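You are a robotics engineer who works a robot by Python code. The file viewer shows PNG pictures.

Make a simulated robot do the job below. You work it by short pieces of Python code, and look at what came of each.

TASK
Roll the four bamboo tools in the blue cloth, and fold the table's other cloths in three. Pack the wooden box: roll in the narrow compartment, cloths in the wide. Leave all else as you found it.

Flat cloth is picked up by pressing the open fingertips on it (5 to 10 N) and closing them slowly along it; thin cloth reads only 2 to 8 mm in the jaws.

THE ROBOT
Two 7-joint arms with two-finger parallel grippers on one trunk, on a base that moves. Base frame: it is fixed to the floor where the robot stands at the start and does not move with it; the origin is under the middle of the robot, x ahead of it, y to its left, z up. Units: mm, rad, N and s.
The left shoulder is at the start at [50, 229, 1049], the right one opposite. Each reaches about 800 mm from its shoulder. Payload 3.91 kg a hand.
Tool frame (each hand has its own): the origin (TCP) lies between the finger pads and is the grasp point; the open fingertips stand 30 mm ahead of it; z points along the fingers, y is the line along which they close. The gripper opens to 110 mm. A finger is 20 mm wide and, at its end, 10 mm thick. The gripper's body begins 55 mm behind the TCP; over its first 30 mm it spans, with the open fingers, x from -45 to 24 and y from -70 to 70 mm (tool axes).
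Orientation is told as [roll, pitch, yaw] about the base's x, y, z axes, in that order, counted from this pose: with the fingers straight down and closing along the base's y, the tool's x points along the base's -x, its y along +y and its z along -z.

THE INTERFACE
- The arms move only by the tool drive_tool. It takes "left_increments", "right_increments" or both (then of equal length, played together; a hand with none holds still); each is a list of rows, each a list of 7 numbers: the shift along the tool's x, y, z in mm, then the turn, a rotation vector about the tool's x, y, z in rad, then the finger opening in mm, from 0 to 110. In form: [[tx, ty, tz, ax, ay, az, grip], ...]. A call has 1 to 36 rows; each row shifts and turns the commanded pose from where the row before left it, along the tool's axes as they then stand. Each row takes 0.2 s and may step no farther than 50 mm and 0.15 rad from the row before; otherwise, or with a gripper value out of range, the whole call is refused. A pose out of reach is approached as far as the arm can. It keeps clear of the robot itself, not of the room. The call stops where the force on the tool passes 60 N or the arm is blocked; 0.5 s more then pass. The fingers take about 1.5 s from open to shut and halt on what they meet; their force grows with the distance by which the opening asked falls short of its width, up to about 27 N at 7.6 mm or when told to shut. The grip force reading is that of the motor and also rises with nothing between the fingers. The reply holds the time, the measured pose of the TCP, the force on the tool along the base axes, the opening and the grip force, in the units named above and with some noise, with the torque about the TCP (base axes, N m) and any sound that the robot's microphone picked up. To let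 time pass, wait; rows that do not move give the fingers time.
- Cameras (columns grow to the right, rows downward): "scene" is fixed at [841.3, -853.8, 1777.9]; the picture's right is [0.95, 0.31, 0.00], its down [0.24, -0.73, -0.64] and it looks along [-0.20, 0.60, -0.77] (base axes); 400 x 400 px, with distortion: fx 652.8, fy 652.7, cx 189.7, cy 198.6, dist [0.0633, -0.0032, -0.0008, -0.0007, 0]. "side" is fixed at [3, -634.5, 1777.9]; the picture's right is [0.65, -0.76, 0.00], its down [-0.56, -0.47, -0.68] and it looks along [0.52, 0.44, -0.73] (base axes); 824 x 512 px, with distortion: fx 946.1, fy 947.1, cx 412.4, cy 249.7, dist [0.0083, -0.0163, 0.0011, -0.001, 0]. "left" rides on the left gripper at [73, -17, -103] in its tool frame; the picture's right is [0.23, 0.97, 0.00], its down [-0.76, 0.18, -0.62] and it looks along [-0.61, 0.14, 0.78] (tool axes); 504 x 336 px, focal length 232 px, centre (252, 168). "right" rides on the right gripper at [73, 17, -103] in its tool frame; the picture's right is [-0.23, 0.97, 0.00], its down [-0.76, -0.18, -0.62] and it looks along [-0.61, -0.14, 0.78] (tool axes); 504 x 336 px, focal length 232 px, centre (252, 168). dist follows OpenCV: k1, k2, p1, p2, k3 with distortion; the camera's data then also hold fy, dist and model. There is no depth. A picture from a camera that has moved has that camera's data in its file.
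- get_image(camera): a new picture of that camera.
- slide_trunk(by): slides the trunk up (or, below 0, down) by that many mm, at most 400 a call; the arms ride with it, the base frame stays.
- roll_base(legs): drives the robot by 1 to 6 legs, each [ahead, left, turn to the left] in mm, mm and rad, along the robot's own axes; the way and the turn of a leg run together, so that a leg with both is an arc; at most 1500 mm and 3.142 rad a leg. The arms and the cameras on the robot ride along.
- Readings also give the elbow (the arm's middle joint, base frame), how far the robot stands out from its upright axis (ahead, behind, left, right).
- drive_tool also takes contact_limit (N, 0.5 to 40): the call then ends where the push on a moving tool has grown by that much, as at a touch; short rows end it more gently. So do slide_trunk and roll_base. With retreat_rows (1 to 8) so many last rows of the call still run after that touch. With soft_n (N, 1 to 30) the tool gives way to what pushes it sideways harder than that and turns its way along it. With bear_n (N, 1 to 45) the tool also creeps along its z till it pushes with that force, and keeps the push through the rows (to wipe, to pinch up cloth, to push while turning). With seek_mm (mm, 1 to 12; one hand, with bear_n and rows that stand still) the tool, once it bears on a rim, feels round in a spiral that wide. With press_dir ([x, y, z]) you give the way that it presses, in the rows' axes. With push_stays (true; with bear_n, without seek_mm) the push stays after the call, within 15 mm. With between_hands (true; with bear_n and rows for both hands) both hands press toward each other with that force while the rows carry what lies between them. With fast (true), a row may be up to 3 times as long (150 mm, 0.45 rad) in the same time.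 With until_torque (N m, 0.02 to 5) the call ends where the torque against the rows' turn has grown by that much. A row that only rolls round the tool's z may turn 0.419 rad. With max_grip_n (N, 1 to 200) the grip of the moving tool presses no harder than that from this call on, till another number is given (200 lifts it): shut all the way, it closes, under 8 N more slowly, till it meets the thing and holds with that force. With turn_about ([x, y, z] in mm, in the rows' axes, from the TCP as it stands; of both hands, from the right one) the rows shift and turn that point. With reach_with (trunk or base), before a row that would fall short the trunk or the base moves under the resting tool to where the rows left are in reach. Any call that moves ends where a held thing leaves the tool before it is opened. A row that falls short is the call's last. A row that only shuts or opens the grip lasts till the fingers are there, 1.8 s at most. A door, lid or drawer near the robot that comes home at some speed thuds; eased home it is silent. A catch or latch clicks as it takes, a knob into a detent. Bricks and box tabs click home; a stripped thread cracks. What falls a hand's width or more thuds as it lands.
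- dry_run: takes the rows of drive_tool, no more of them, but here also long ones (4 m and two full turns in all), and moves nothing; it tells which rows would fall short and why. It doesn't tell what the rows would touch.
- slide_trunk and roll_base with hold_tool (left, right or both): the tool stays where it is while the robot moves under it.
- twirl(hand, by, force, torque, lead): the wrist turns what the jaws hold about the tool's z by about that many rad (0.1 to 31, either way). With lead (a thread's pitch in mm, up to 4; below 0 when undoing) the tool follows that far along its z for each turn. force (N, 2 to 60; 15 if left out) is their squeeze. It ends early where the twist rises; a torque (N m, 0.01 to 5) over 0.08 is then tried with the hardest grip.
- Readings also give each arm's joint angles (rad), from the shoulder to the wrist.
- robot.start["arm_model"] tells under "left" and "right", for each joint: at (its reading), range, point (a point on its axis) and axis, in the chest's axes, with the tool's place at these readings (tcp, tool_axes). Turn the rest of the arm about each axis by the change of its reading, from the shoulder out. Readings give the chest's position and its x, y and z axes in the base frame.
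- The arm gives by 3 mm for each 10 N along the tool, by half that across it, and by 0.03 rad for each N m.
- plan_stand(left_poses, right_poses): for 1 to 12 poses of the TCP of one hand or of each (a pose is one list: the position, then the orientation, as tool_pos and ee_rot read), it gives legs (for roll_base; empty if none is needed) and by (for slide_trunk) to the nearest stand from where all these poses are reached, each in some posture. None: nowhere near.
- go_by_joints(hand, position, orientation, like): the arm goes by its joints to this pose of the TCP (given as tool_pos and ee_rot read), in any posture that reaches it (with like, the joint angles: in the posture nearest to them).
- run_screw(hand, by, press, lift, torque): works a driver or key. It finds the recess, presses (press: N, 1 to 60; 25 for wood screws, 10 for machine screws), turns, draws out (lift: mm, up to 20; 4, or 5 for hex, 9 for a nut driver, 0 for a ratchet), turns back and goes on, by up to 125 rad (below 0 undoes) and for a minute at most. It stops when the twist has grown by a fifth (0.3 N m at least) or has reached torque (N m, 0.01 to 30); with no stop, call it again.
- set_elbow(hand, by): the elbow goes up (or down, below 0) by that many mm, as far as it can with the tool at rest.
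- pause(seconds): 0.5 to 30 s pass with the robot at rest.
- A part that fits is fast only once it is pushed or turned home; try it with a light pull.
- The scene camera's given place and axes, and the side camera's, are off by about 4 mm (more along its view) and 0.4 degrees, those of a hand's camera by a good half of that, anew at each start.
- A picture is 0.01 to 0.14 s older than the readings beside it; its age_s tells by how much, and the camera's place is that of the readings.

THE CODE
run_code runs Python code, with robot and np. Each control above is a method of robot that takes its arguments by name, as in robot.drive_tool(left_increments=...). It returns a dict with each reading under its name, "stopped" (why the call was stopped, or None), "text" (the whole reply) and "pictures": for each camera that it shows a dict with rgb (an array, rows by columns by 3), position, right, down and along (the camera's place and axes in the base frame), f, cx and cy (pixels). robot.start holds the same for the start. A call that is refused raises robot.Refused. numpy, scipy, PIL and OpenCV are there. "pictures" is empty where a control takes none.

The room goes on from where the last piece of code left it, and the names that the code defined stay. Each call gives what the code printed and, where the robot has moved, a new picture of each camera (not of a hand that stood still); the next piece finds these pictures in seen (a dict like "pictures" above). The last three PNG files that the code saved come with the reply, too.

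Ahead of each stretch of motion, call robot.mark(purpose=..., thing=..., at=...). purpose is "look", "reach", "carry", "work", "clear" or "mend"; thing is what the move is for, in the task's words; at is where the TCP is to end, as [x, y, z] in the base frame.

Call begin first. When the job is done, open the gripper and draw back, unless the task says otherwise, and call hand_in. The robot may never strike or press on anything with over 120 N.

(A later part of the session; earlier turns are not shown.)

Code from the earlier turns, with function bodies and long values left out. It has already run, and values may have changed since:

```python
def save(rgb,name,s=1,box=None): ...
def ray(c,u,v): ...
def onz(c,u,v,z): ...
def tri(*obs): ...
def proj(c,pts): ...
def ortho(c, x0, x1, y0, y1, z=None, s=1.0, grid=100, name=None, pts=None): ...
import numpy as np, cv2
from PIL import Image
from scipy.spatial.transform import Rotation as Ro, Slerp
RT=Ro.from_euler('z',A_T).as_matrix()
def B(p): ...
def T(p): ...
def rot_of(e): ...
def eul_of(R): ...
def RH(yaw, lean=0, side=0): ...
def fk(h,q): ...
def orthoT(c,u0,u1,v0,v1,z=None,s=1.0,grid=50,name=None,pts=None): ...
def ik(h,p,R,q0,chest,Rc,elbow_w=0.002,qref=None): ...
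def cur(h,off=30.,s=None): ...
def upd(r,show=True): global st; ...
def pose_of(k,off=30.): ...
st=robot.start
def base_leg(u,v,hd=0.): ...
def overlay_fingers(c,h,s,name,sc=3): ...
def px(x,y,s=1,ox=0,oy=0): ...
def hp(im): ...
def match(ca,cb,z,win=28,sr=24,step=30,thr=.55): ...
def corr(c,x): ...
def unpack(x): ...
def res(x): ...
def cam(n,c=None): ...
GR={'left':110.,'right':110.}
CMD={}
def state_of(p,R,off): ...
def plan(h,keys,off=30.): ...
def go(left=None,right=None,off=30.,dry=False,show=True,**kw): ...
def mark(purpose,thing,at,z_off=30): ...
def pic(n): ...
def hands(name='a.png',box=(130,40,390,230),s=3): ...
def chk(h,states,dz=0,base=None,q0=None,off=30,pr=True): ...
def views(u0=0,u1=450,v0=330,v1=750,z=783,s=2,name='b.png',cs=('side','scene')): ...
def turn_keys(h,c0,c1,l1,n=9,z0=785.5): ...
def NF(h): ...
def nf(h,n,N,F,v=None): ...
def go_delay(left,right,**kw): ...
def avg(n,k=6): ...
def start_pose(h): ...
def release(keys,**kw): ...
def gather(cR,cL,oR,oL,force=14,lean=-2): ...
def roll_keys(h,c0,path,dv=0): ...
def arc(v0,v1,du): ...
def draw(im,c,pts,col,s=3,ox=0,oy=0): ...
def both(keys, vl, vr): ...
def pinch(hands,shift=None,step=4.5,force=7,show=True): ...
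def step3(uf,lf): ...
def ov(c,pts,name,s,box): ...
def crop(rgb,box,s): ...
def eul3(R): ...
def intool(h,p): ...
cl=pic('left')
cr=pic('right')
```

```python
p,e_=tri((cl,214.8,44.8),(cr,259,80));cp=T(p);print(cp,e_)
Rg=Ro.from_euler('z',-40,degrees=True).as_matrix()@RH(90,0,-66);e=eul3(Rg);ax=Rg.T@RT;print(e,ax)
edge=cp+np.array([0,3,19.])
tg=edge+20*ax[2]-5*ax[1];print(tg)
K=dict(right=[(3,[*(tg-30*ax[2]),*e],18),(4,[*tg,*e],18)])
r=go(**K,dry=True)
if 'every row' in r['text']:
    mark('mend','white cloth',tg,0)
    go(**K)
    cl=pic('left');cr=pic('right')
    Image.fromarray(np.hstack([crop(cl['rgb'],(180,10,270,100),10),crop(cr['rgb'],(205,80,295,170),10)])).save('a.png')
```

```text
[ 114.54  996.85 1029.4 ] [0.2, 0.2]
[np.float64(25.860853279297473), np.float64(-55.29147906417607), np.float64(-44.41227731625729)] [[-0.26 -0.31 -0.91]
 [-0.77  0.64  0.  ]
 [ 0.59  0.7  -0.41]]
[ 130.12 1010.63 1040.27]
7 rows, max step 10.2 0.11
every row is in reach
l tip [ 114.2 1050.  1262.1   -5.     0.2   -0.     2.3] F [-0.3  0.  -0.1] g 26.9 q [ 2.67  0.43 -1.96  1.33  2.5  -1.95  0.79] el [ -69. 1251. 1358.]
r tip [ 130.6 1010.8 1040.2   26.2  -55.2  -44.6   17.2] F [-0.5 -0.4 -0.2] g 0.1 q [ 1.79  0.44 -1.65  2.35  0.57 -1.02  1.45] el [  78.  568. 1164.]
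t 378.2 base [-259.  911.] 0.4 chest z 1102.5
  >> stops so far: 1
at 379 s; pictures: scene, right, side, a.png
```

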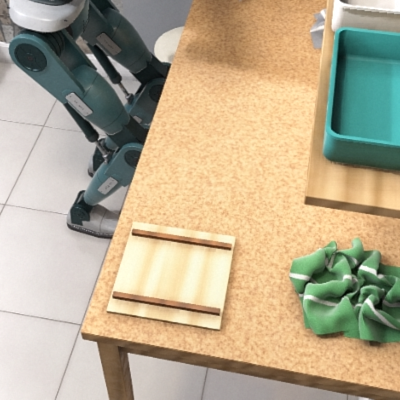

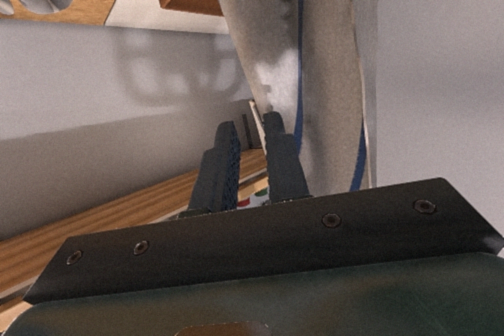

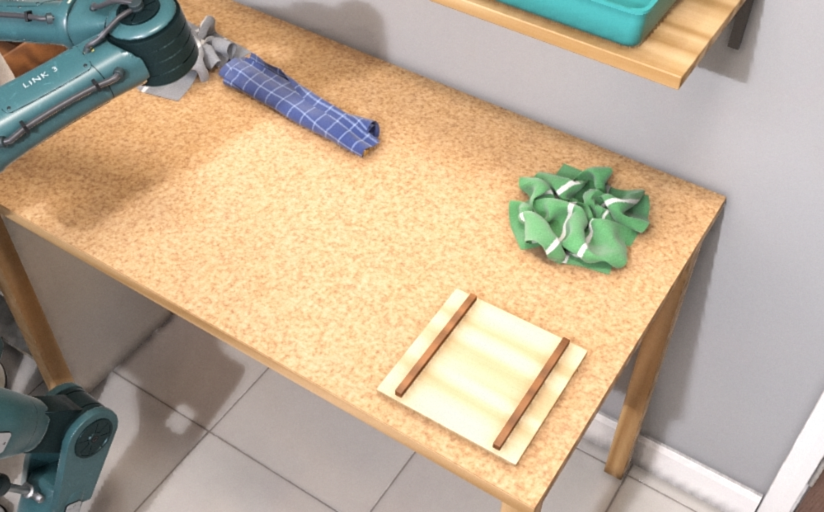

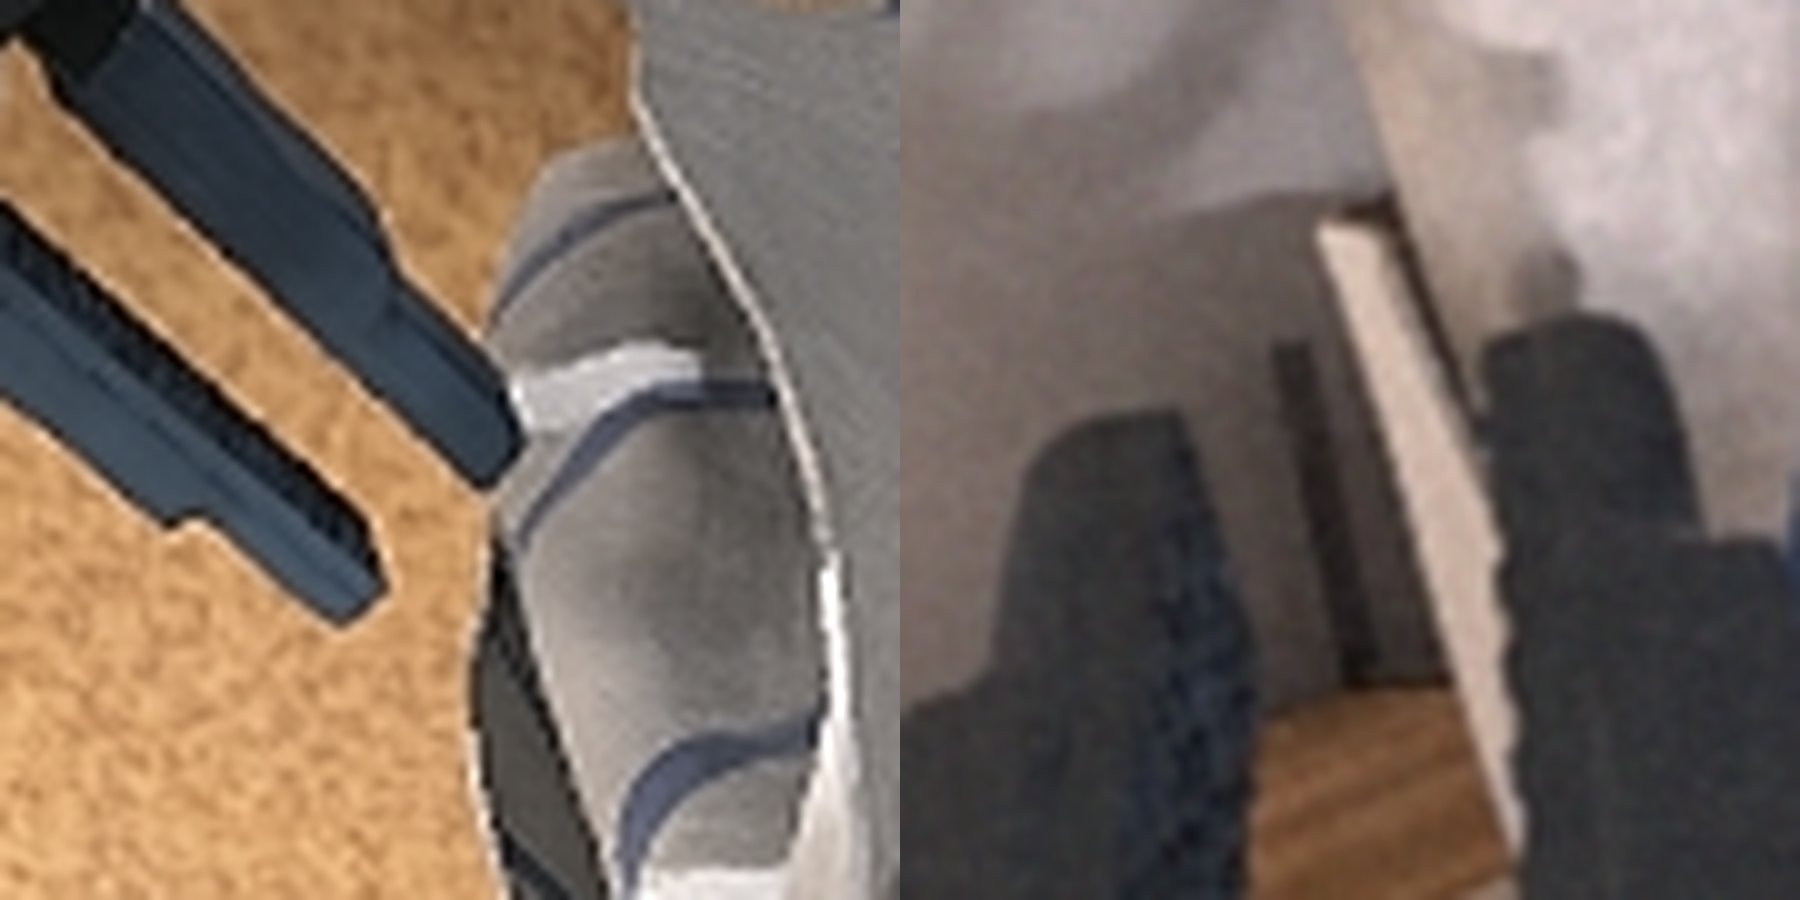

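```python
go(right=[(3,[*(tg-24*ax[2]+2*ax[1]),*e],18),(2,[*(tg-24*ax[2]+8*ax[1]),*e],18)])
for i in range(3): cl=pic('left');cr=pic('right')
Image.fromarray(np.hstack([crop(cl['rgb'],(180,10,270,100),10),crop(cr['rgb'],(205,80,295,170),10)])).save('a.png')
```

```text
l tip [ 114.2 1050.2 1262.    -5.     0.2   -0.     2.3] F [-0.2  0.1 -0.2] g 27.0 q [ 2.67  0.43 -1.96  1.33  2.5  -1.95  0.79] el [ -69. 1252. 1357.]
r tip [ 109.5  999.1 1050.1   26.1  -55.2  -44.5   17.2] F [-0.7 -0.8  0. ] g 0.1 q [ 1.82  0.46 -1.61  2.43  0.61 -1.07  1.48] el [  73.  560. 1171.]
t 381.5 base [-259.  911.] 0.4 chest z 1102.5
  >> stops so far: 1
at 383 s; pictures: scene, right, side, a.png
```

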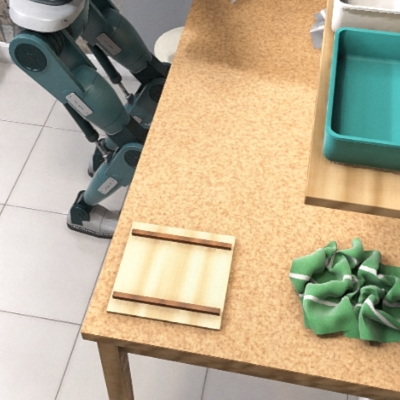

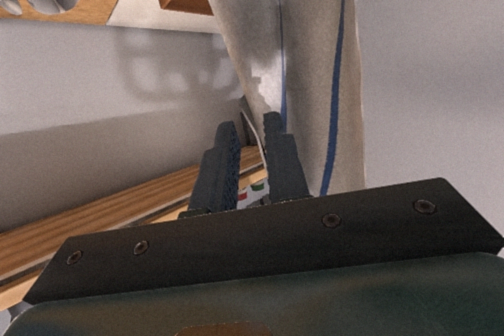

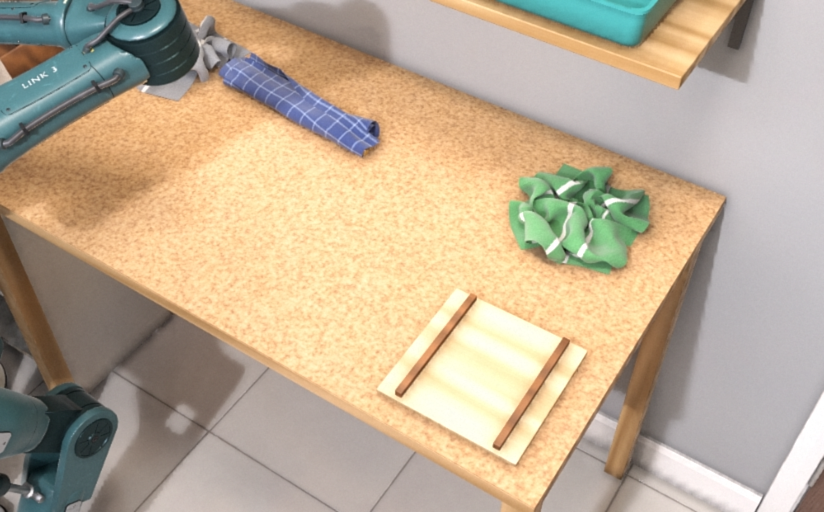

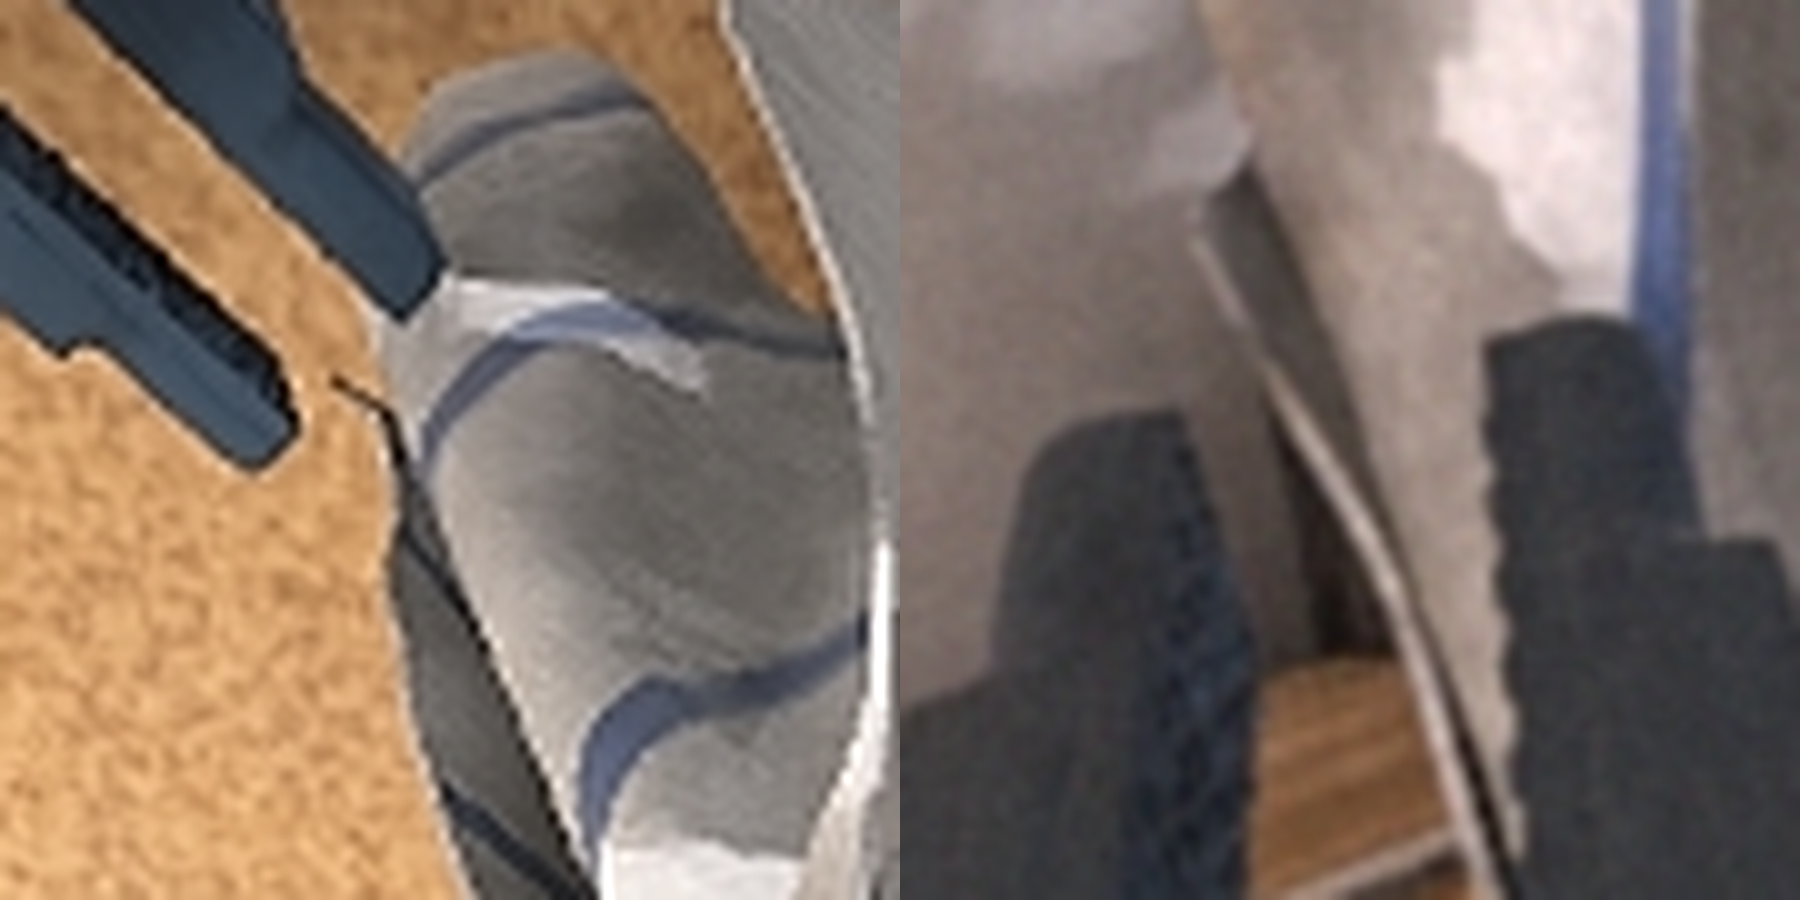

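```python
cl=pic('left');cr=pic('right')
im=crop(cr['rgb'],(205,70,295,160),10)
R=rot_of(st['right_ee_rot']);p0=np.array(st['right_tool_pos'])
for y,col in ((8.6,(255,0,0)),(0,(0,255,0)),(-8.6,(0,0,255))):
    for z in (30,40,50):
        q=proj(cr,np.array([p0+R@[x,y,z] for x in (-10,10,25)]))
        q=((q+.5-[205,70])*10).astype(np.int32);cv2.polylines(im,[q],False,col,1)
Image.fromarray(np.hstack([crop(cl['rgb'],(180,10,270,100),10),im])).save('a.png')
```

```text
at 385 s; pictures: a.png
```

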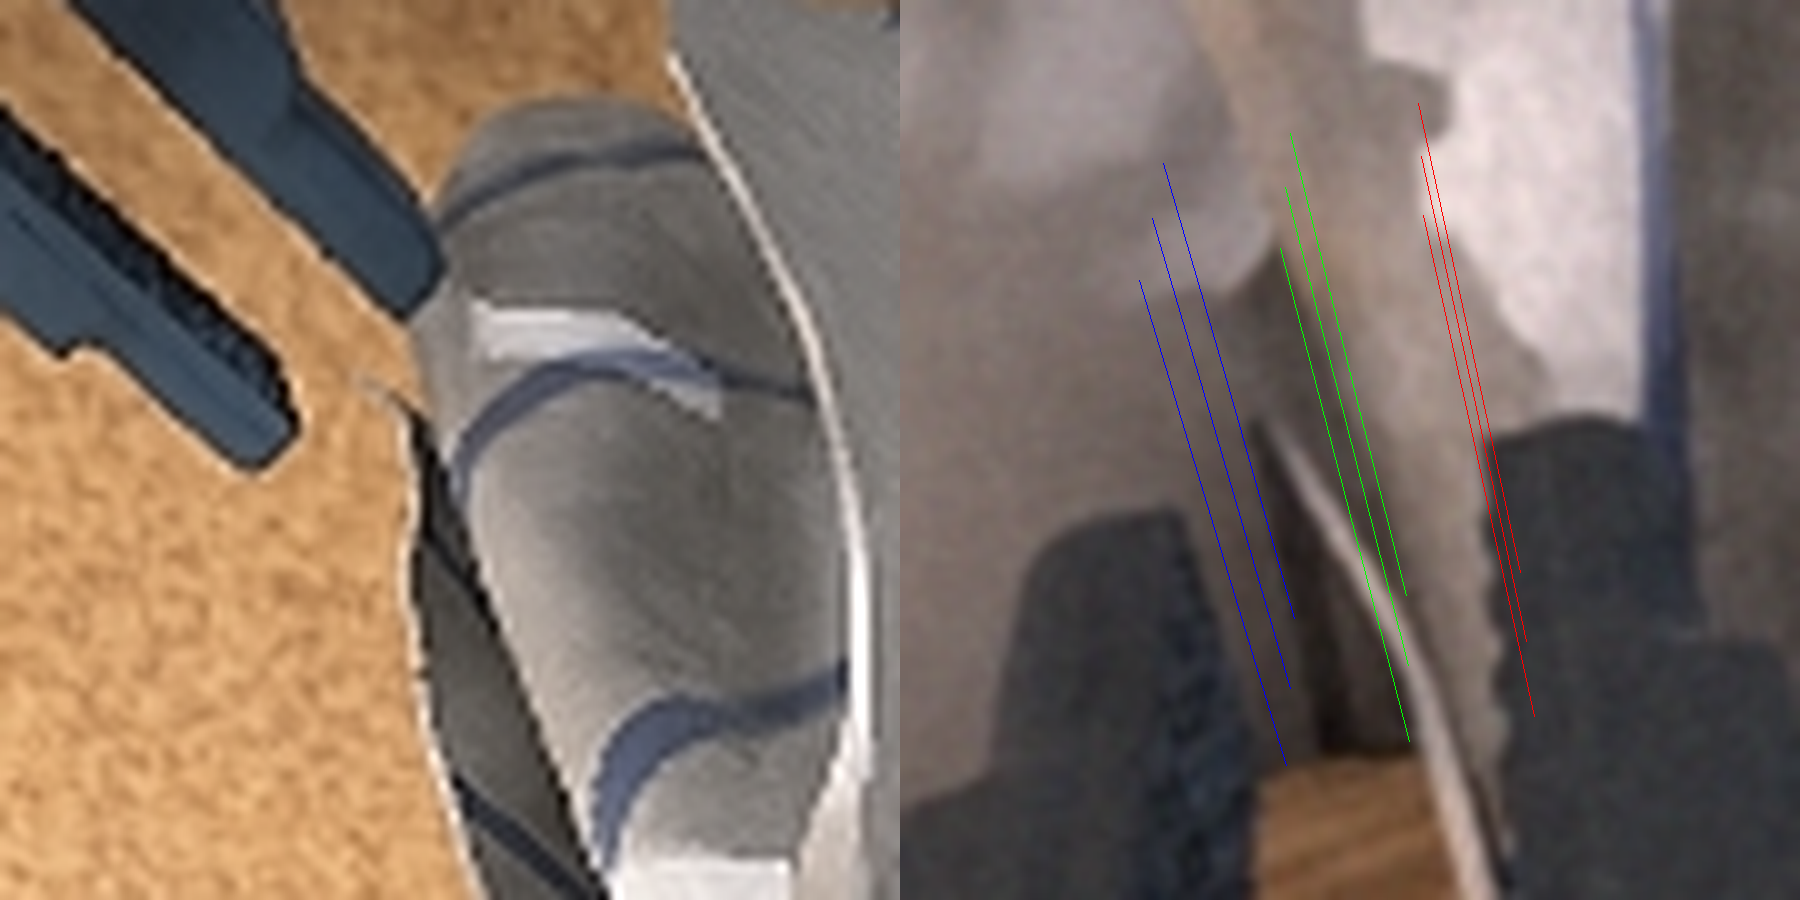

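```python
go(right=[(2,[*(tg-10*ax[2]+6.5*ax[1]),*e],18),(3,[*(tg+1*ax[2]+3*ax[1]),*e],18)])
for i in range(3): cl=pic('left');cr=pic('right')
Image.fromarray(np.hstack([crop(cl['rgb'],(180,20,270,110),10),crop(cr['rgb'],(205,80,295,170),10)])).save('a.png')
```

```text
l tip [ 114.2 1050.2 1262.    -5.     0.2   -0.     2.3] F [-0.3 -0.1 -0.2] g 27.3 q [ 2.67  0.43 -1.96  1.33  2.5  -1.95  0.79] el [ -69. 1251. 1357.]
r tip [ 128.5 1014.2 1039.9   26.1  -55.2  -44.5   17.2] F [-0.2 -1.2 -0.2] g 0.0 q [ 1.79  0.42 -1.65  2.34  0.57 -1.03  1.46] el [  79.  572. 1165.]
t 386.3 base [-259.  911.] 0.4 chest z 1102.3
  >> stops so far: 1
at 387 s; pictures: scene, right, side, a.png
```

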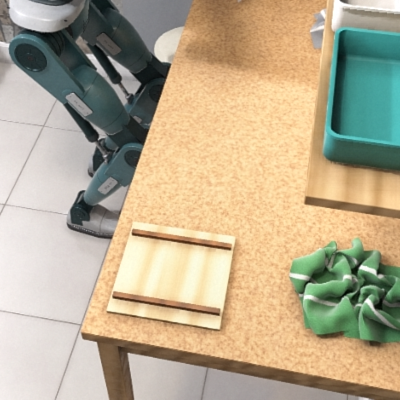

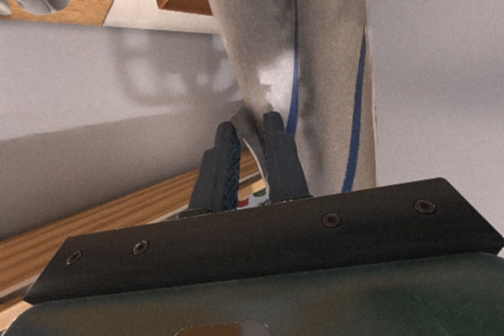

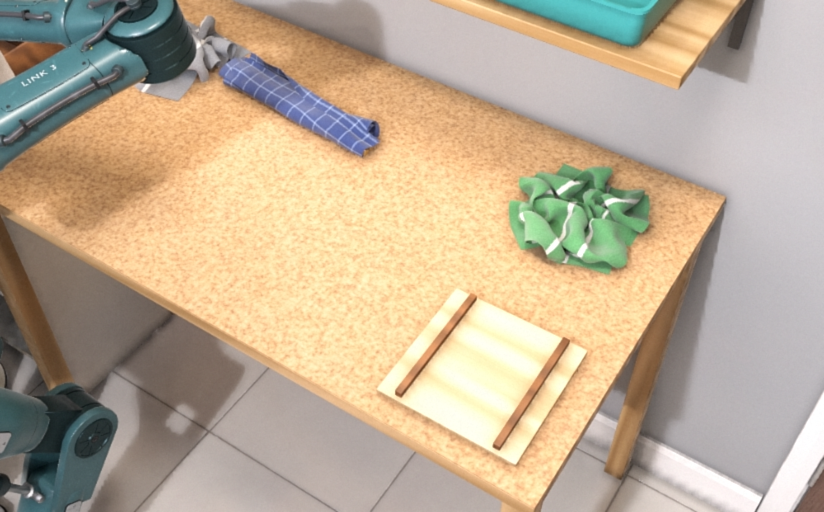

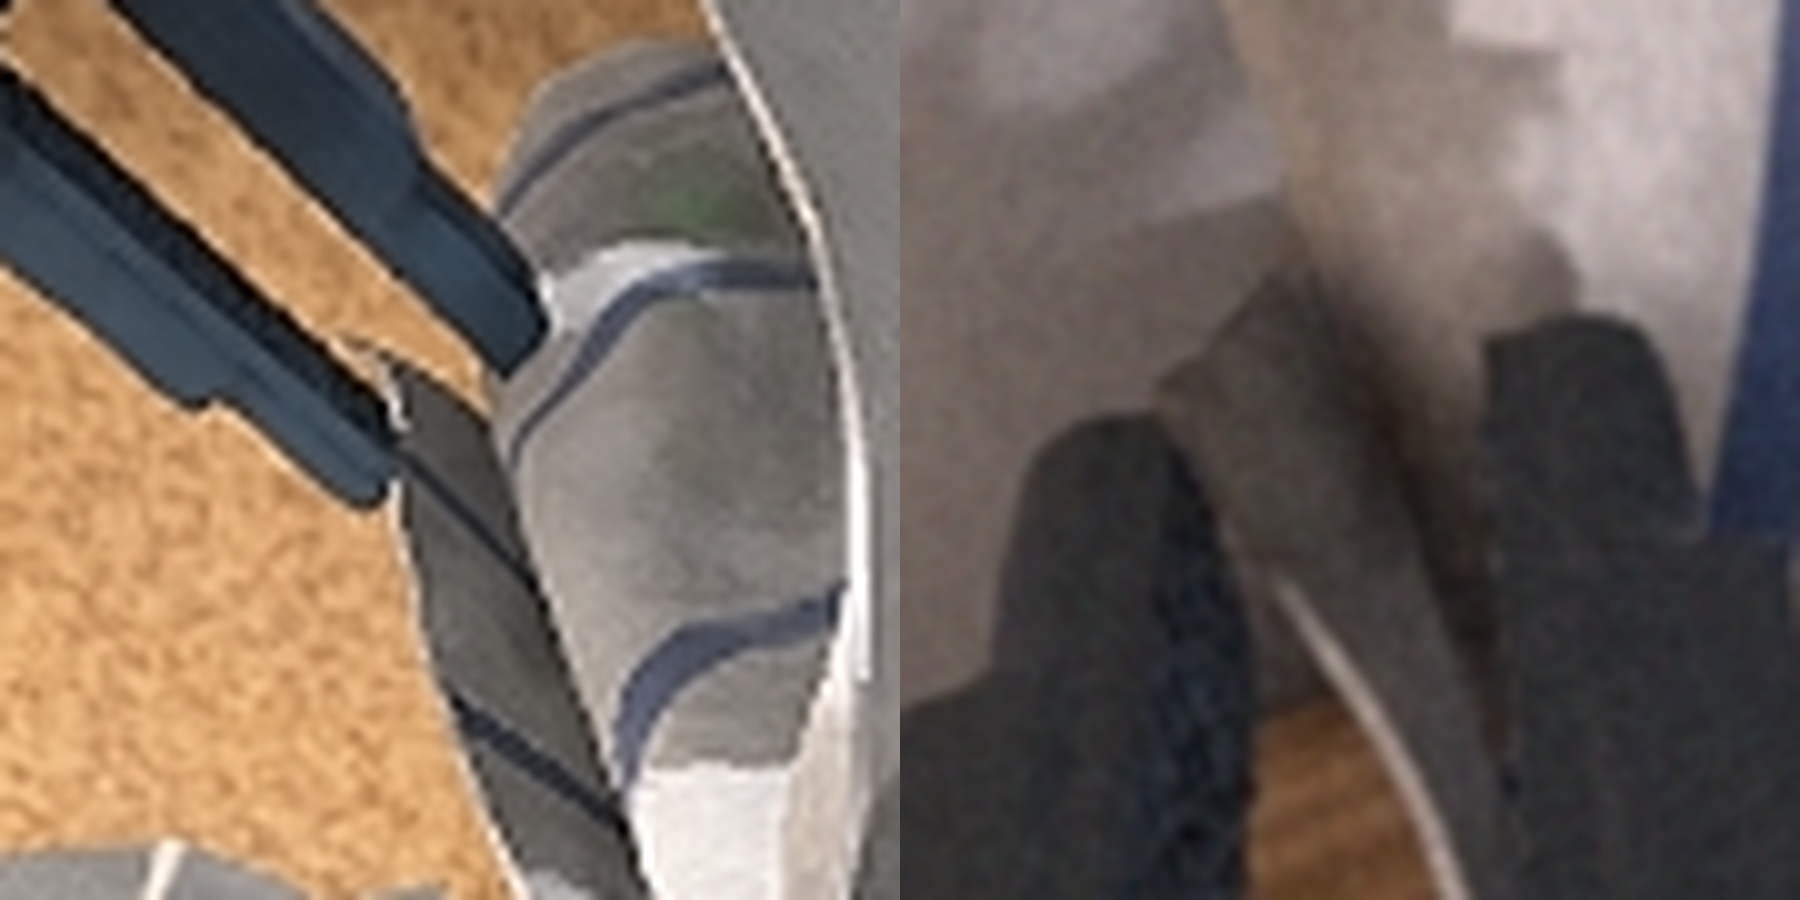

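```python
r=upd(robot.drive_tool(right_increments=[[0,2.5,1,0,0,0,9],[0,3,1,0,0,0,0]]+[[0,0,0,0,0,0,0]]*3,max_grip_n=26));GR['right']=0.;CMD.pop('right',None)
cl=pic('left');cr=pic('right')
Image.fromarray(np.hstack([crop(cl['rgb'],(180,20,270,110),10),crop(cr['rgb'],(205,80,295,170),10)])).save('a.png')
```

```text
l tip [ 114.2 1050.1 1262.    -5.     0.2   -0.     2.3] F [-0.3 -0.2  0. ] g 26.9 q [ 2.67  0.43 -1.96  1.33  2.5  -1.95  0.79] el [ -69. 1251. 1357.]
r tip [ 125.1 1018.4 1039.    26.2  -55.2  -44.6    1.9] F [-0.4 -0.8 -0.4] g 26.8 q [ 1.79  0.4  -1.64  2.34  0.56 -1.04  1.47] el [  81.  579. 1164.]
t 388.3 base [-259.  911.] 0.4 chest z 1102.3
  >> stops so far: 1
at 389 s; pictures: scene, right, side, a.png
```

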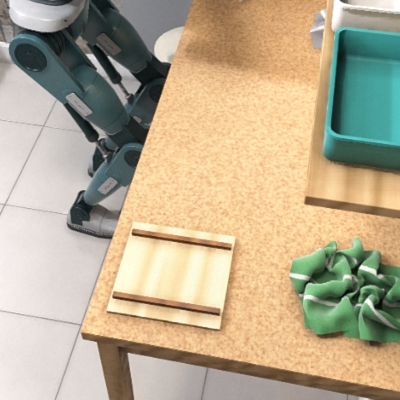

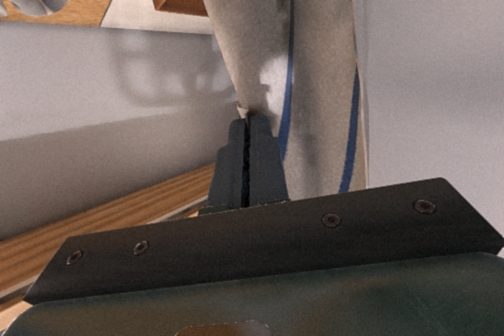

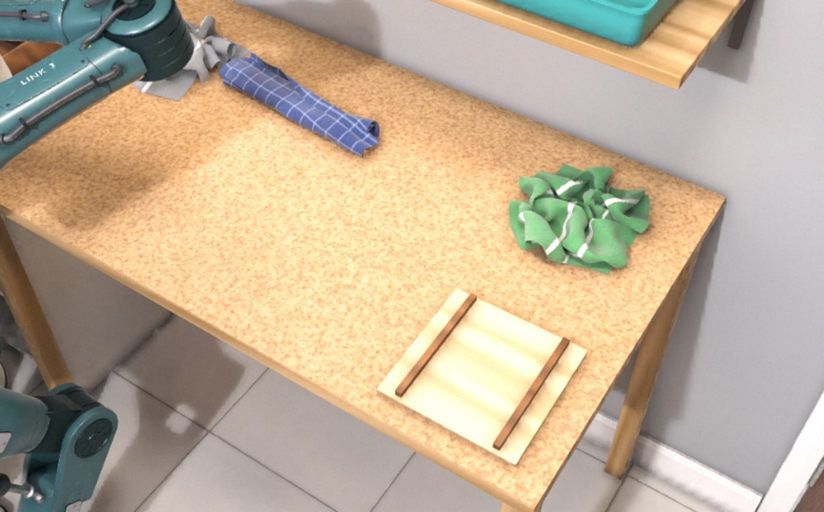

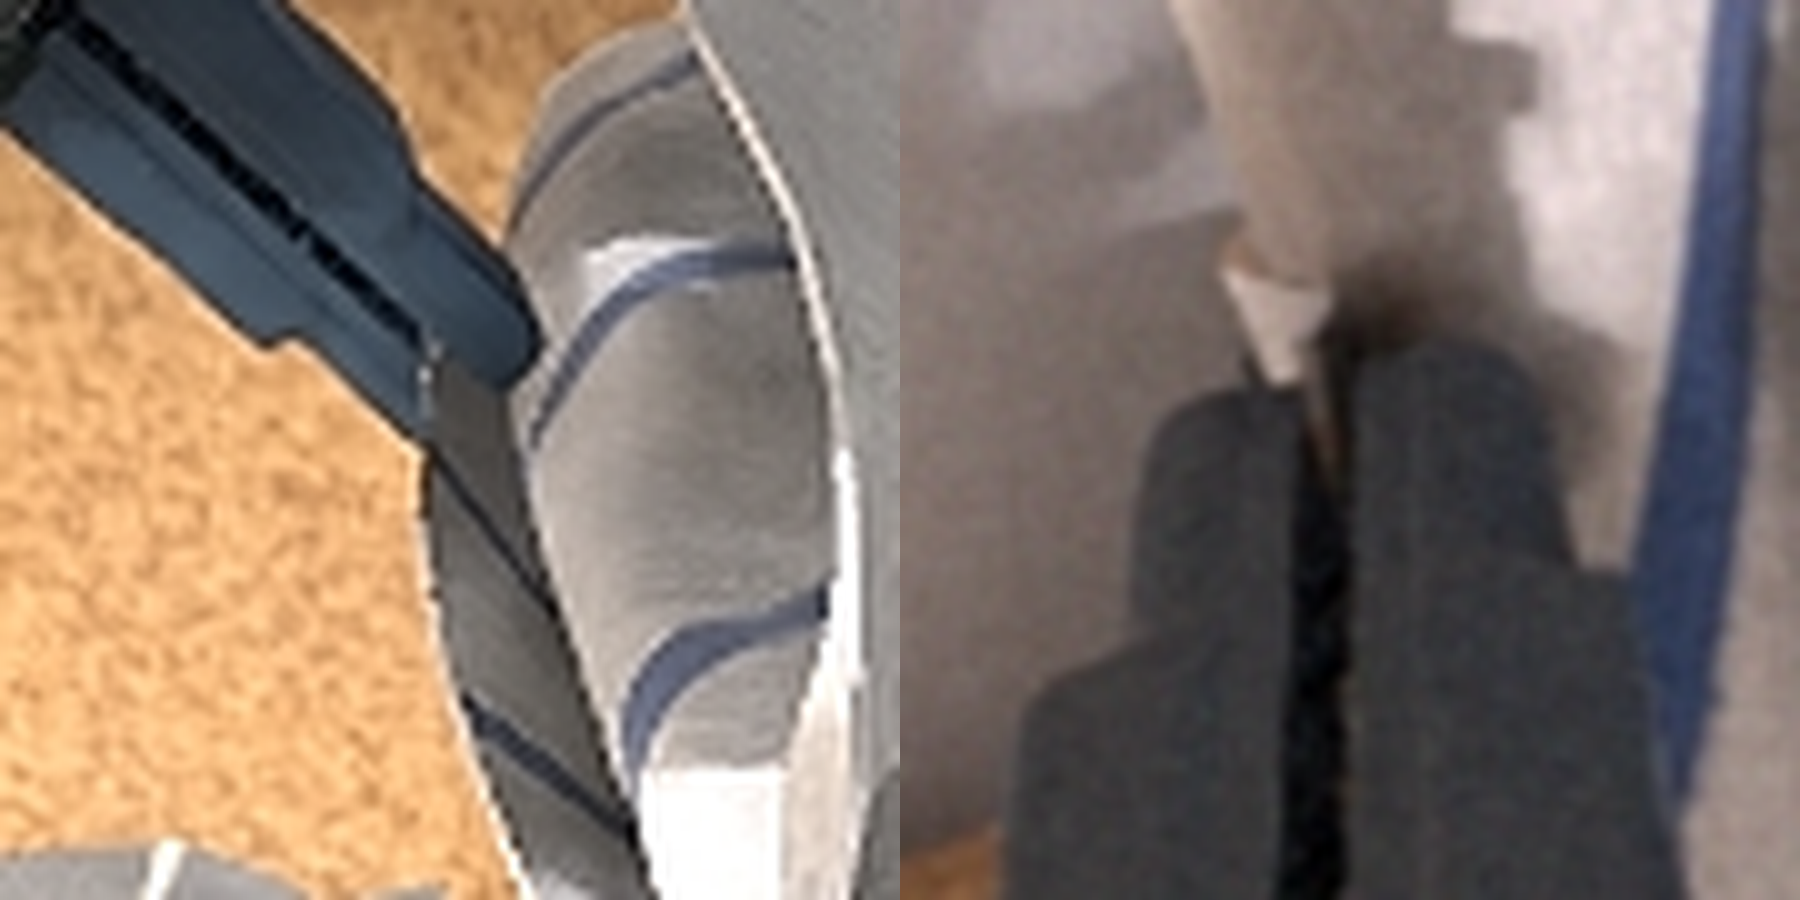

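```python
K=dict(left=[(3,[112,1053,1257,-18,0,0],0),(5,[95,1062,1238,-52,0,0],0),(5,[40,1069,1215,-82,0,0],0),(4,[-22,1070,1203,-90,0,0],0)],
       right=[(3,[116,985,1054,45,-40,-48],0),(5,[95,908,1090,78,-12,-36],0),(5,[40,856,1178,89,0,-6],0),(4,[-22,848,1203,90,0,6],0)])
r=go(**K,dry=True)
pl=plan('left',K['left'],30,24)[1];pr_=plan('right',K['right'],30,24)[1]
print([round(np.linalg.norm(a[0]+a[1][:,2]*30-b[0]-b[1][:,2]*30)) for a,b in zip(pl,pr_)])
if 'every row' in r['text']:
    mark('work','white cloth',[-22,848,1203])
    go(**K,max_grip_n=26)
    hands('a.png',box=(60,0,444,240),s=2)
```

```text
17 rows, max step 26.4 0.134
every row is in reach
[224, 221, 218, 215, 213, 211, 211, 211, 212, 213, 214, 213, 212, 211, 211, 212, 214, 216, 217, 218, 219, 221, 222, 222]
l tip [ -21.7 1069.8 1202.9  -90.1    0.3   -0.     2.1] F [-0.3 -0.3 -0.4] g 26.7 q [ 2.59  0.77 -1.54  1.95  2.58 -1.92 -0.19] el [ -83. 1339. 1306.]
r tip [ -23.1  848.4 1202.5   89.7    0.3    5.7    1.9] F [-0.1  0.1 -0.5] g 27.3 q [ 2.57  0.4  -1.52  1.79  2.58 -1.85 -0.04] el [ -47.  579. 1351.]
t 393.4 base [-259.  911.] 0.4 chest z 1103.3
  >> stops so far: 1
at 394 s; pictures: scene, right, left, side, a.png
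```

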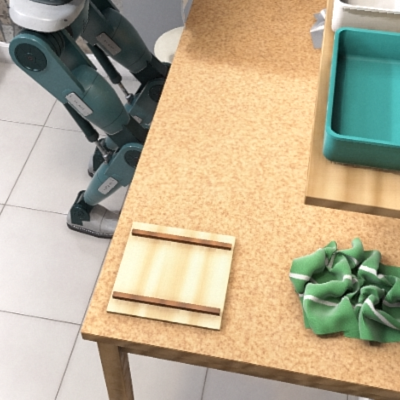

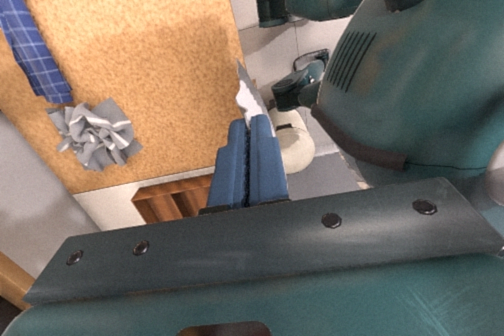

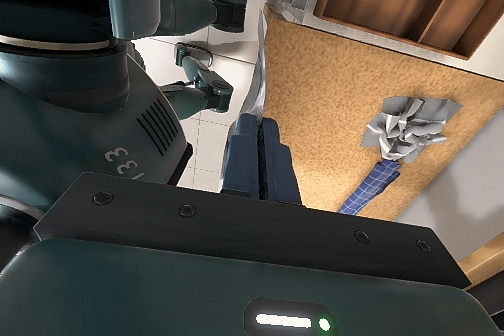

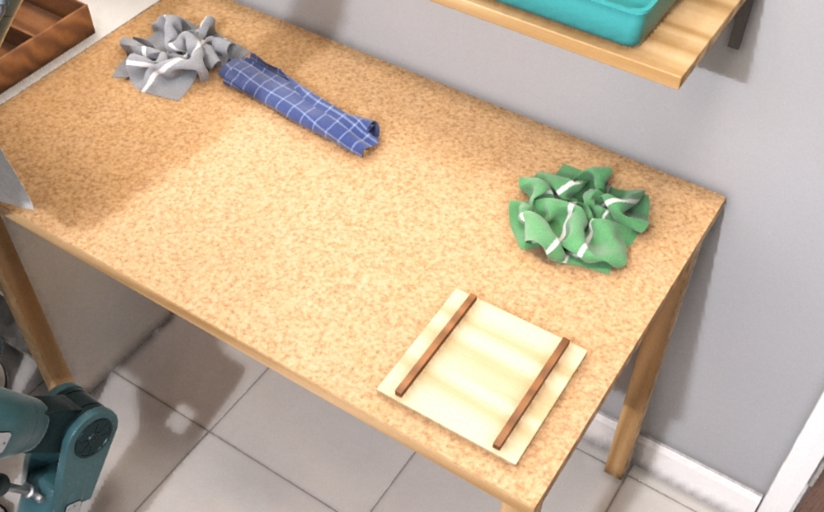

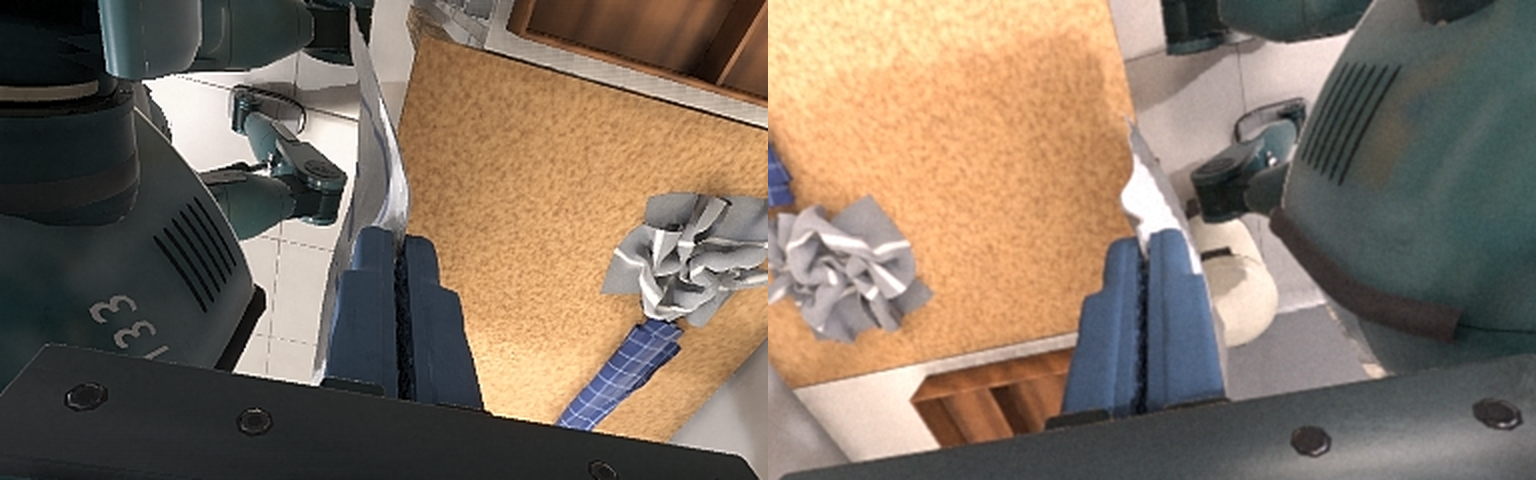

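```python
S=pic('side');cr=pic('right');cl=pic('left');C=pic('scene')
Image.fromarray(np.hstack([crop(S['rgb'],(0,150,70,230),10),crop(cr['rgb'],(215,40,285,120),10),crop(cl['rgb'],(215,0,255,80),10)])).save('a.png')
```

```text
at 398 s; pictures: a.png
```

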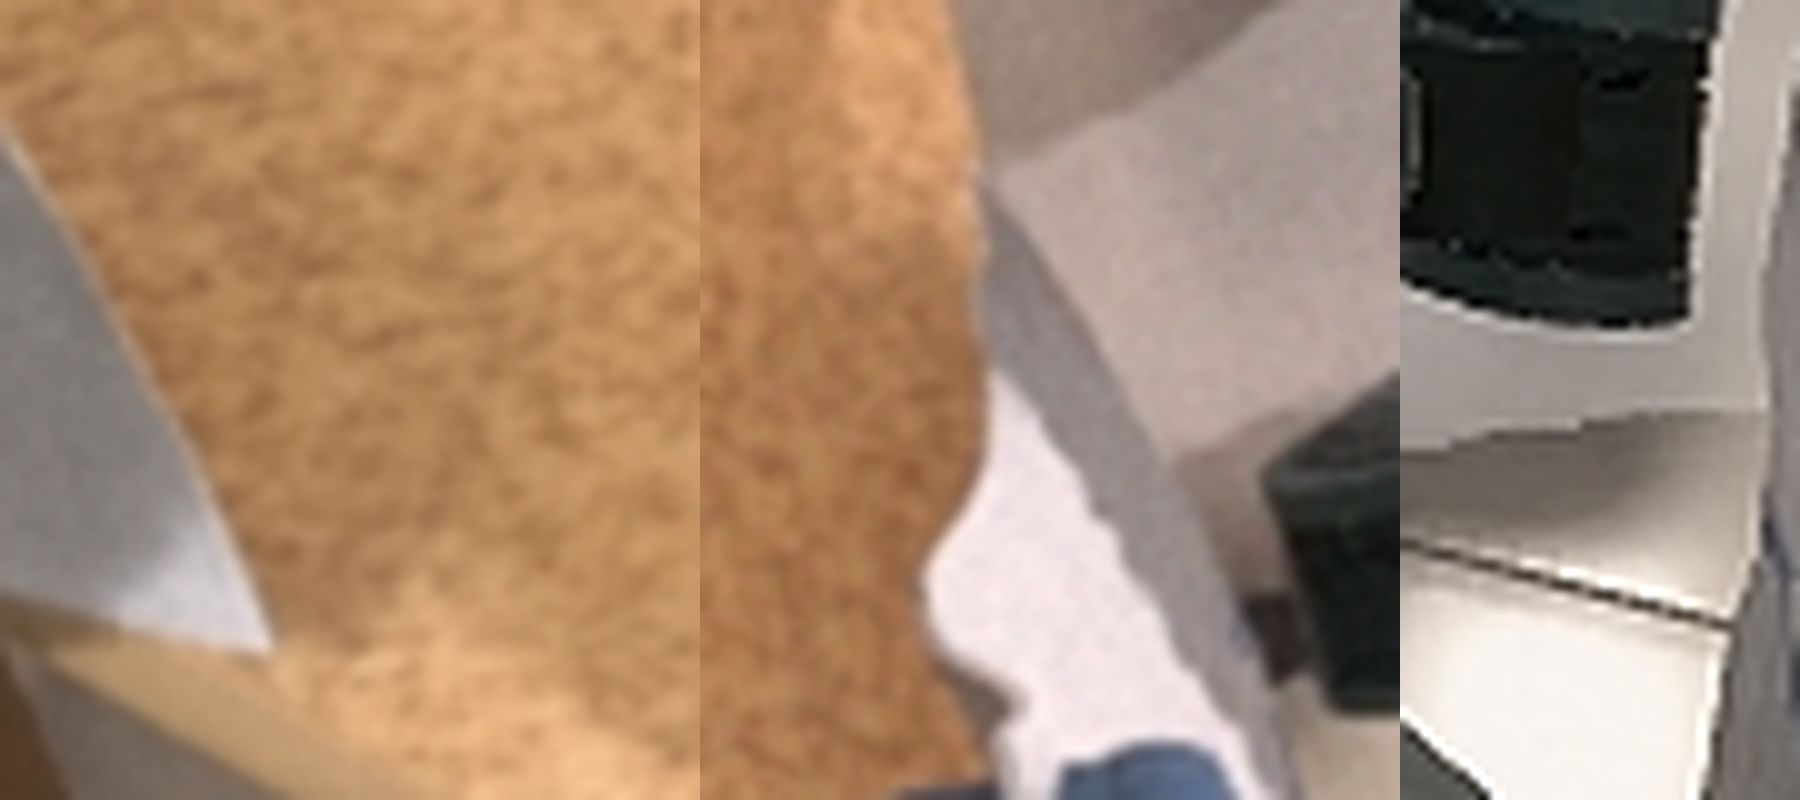

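```python
p,e_=tri((S,27,215),(cr,241.8,55.5));print(T(p),e_)
```

```text
[  7.41 849.02 787.6 ] [1.6, 1.6]
at 398 s; pictures: none, as the robot has not moved
```

```python
def lay_keys(vl,vr,uf,zf,sr=0,u0=-38,z0=1168):
    P_=[(2,u0,z0,0),(3,-8,1085,0),(4,125,975,-12),(3,255,922,-24),(5,uf,zf,-30)]
    return dict(left=[(n,[u,vl,z,-90,l,0],0) for n,u,z,l in P_],right=[(n,[u,vr,z,90,l,sr],0) for n,u,z,l in P_])
K=lay_keys(1062,838,366,903,sr=5)
r=go(**K,dry=True)
if 'every row' in r['text']:
    mark('work','white cloth',[366,838,903])
    go(**K)
    hands('a.png',box=(0,0,504,240),s=2)
    views(-40,400,760,1140,z=783,s=2)
```

```text
18 rows, max step 47.0 0.076
every row is in reach
l tip [ 366.1 1062.6  903.5  -90.1  -30.    -0.1    2.1] F [ 0.  -0.4 -0.6] g 26.7 q [ 1.86  0.52 -2.03  1.52  1.36 -1.   -0.46] el [  62. 1277. 1175.]
r tip [366.5 837.  903.1  89.8 -29.8   4.9   1.9] F [-0.4  0.2 -0.3] g 27.4 q [ 1.9   0.23 -2.1   1.39  1.44 -1.06 -0.3 ] el [  88.  628. 1192.]
t 401.9 base [-259.  911.] 0.4 chest z 1102.9
  >> stops so far: 1
at 402 s; pictures: scene, right, left, side, b.png
```

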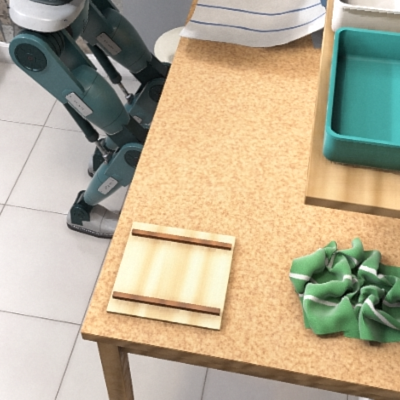

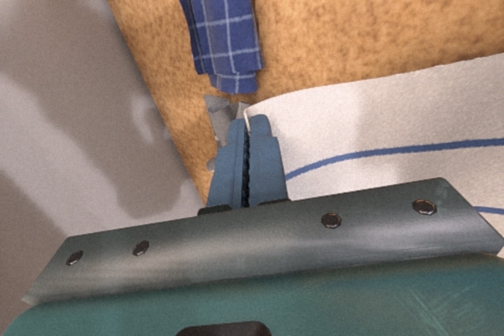

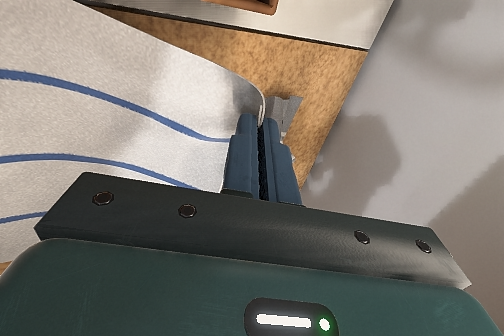

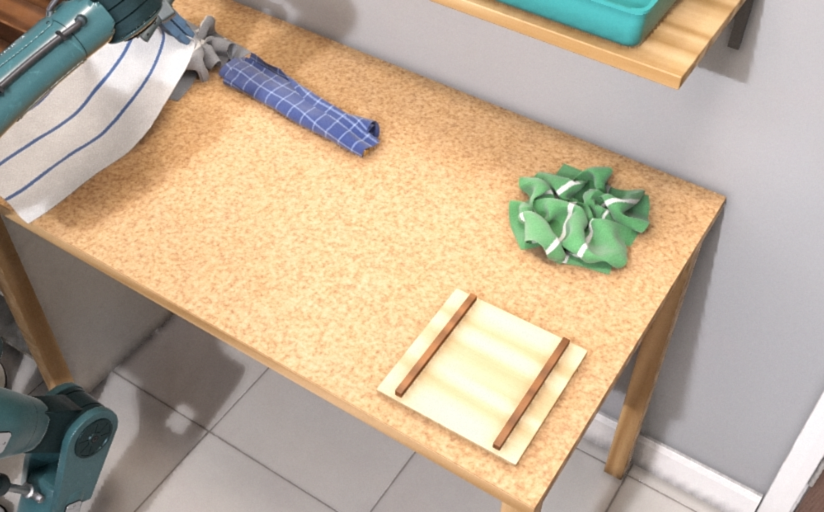

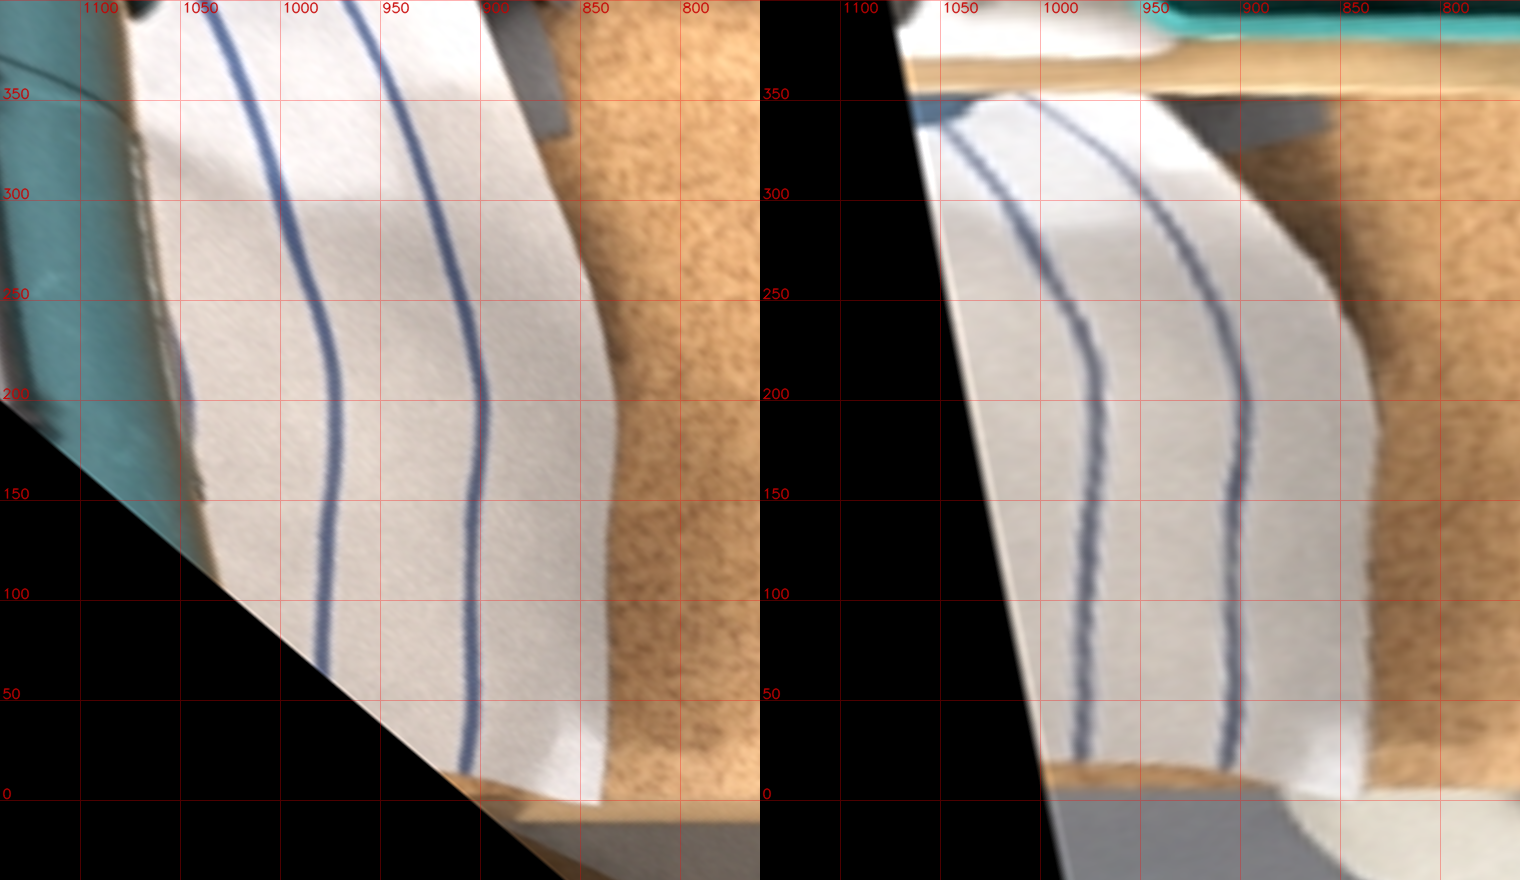

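```python
mark('work','white cloth',[184,842,798])
L=[(2,[368,1063,903,-90,-30,0],0),(4,[305,1068,898,-90,-28,0],0),(2,[260,1073,876,-90,-26,0],0),(2,[215,1078,832,-90,-25,0],0),(3,[194,1080,799,-90,-25,0],0)]
R=[(2,[380,838,903,90,-30,5],0),(4,[305,844,903,90,-28,5],0),(2,[255,849,883,90,-26,5],0),(2,[206,854,835,90,-25,5],0),(3,[184,856,799,90,-25,5],0)]
go(left=L,right=R)
hands('a.png',box=(0,0,504,240),s=2)
Image.fromarray(np.hstack([orthoT(pic('left'),-20,350,940,1140,z=786,s=2.5,grid=25),orthoT(pic('right'),-20,350,790,990,z=786,s=2.5,grid=25),orthoT(pic('scene'),-20,350,790,1050,z=786,s=2.5,grid=25)])).save('c.png')
```

```text
l tip [ 193.9 1079.6  798.5  -90.1  -24.8    0.1    2.1] F [-0.6 -0.5 -0.6] g 27.2 q [ 1.78  0.73 -2.2   2.13  0.94 -1.04  0.05] el [  31. 1334. 1143.]
r tip [183.9 856.5 798.7  89.9 -25.    5.2   1.9] F [-0.4  0.2  0.1] g 27.0 q [ 1.86  0.2  -2.23  1.97  1.15 -1.11  0.37] el [  93.  636. 1178.]
t 405.0 base [-259.  911.] 0.4 chest z 1103.5
  >> stops so far: 1
at 405 s; pictures: scene, right, left, side, c.png
```

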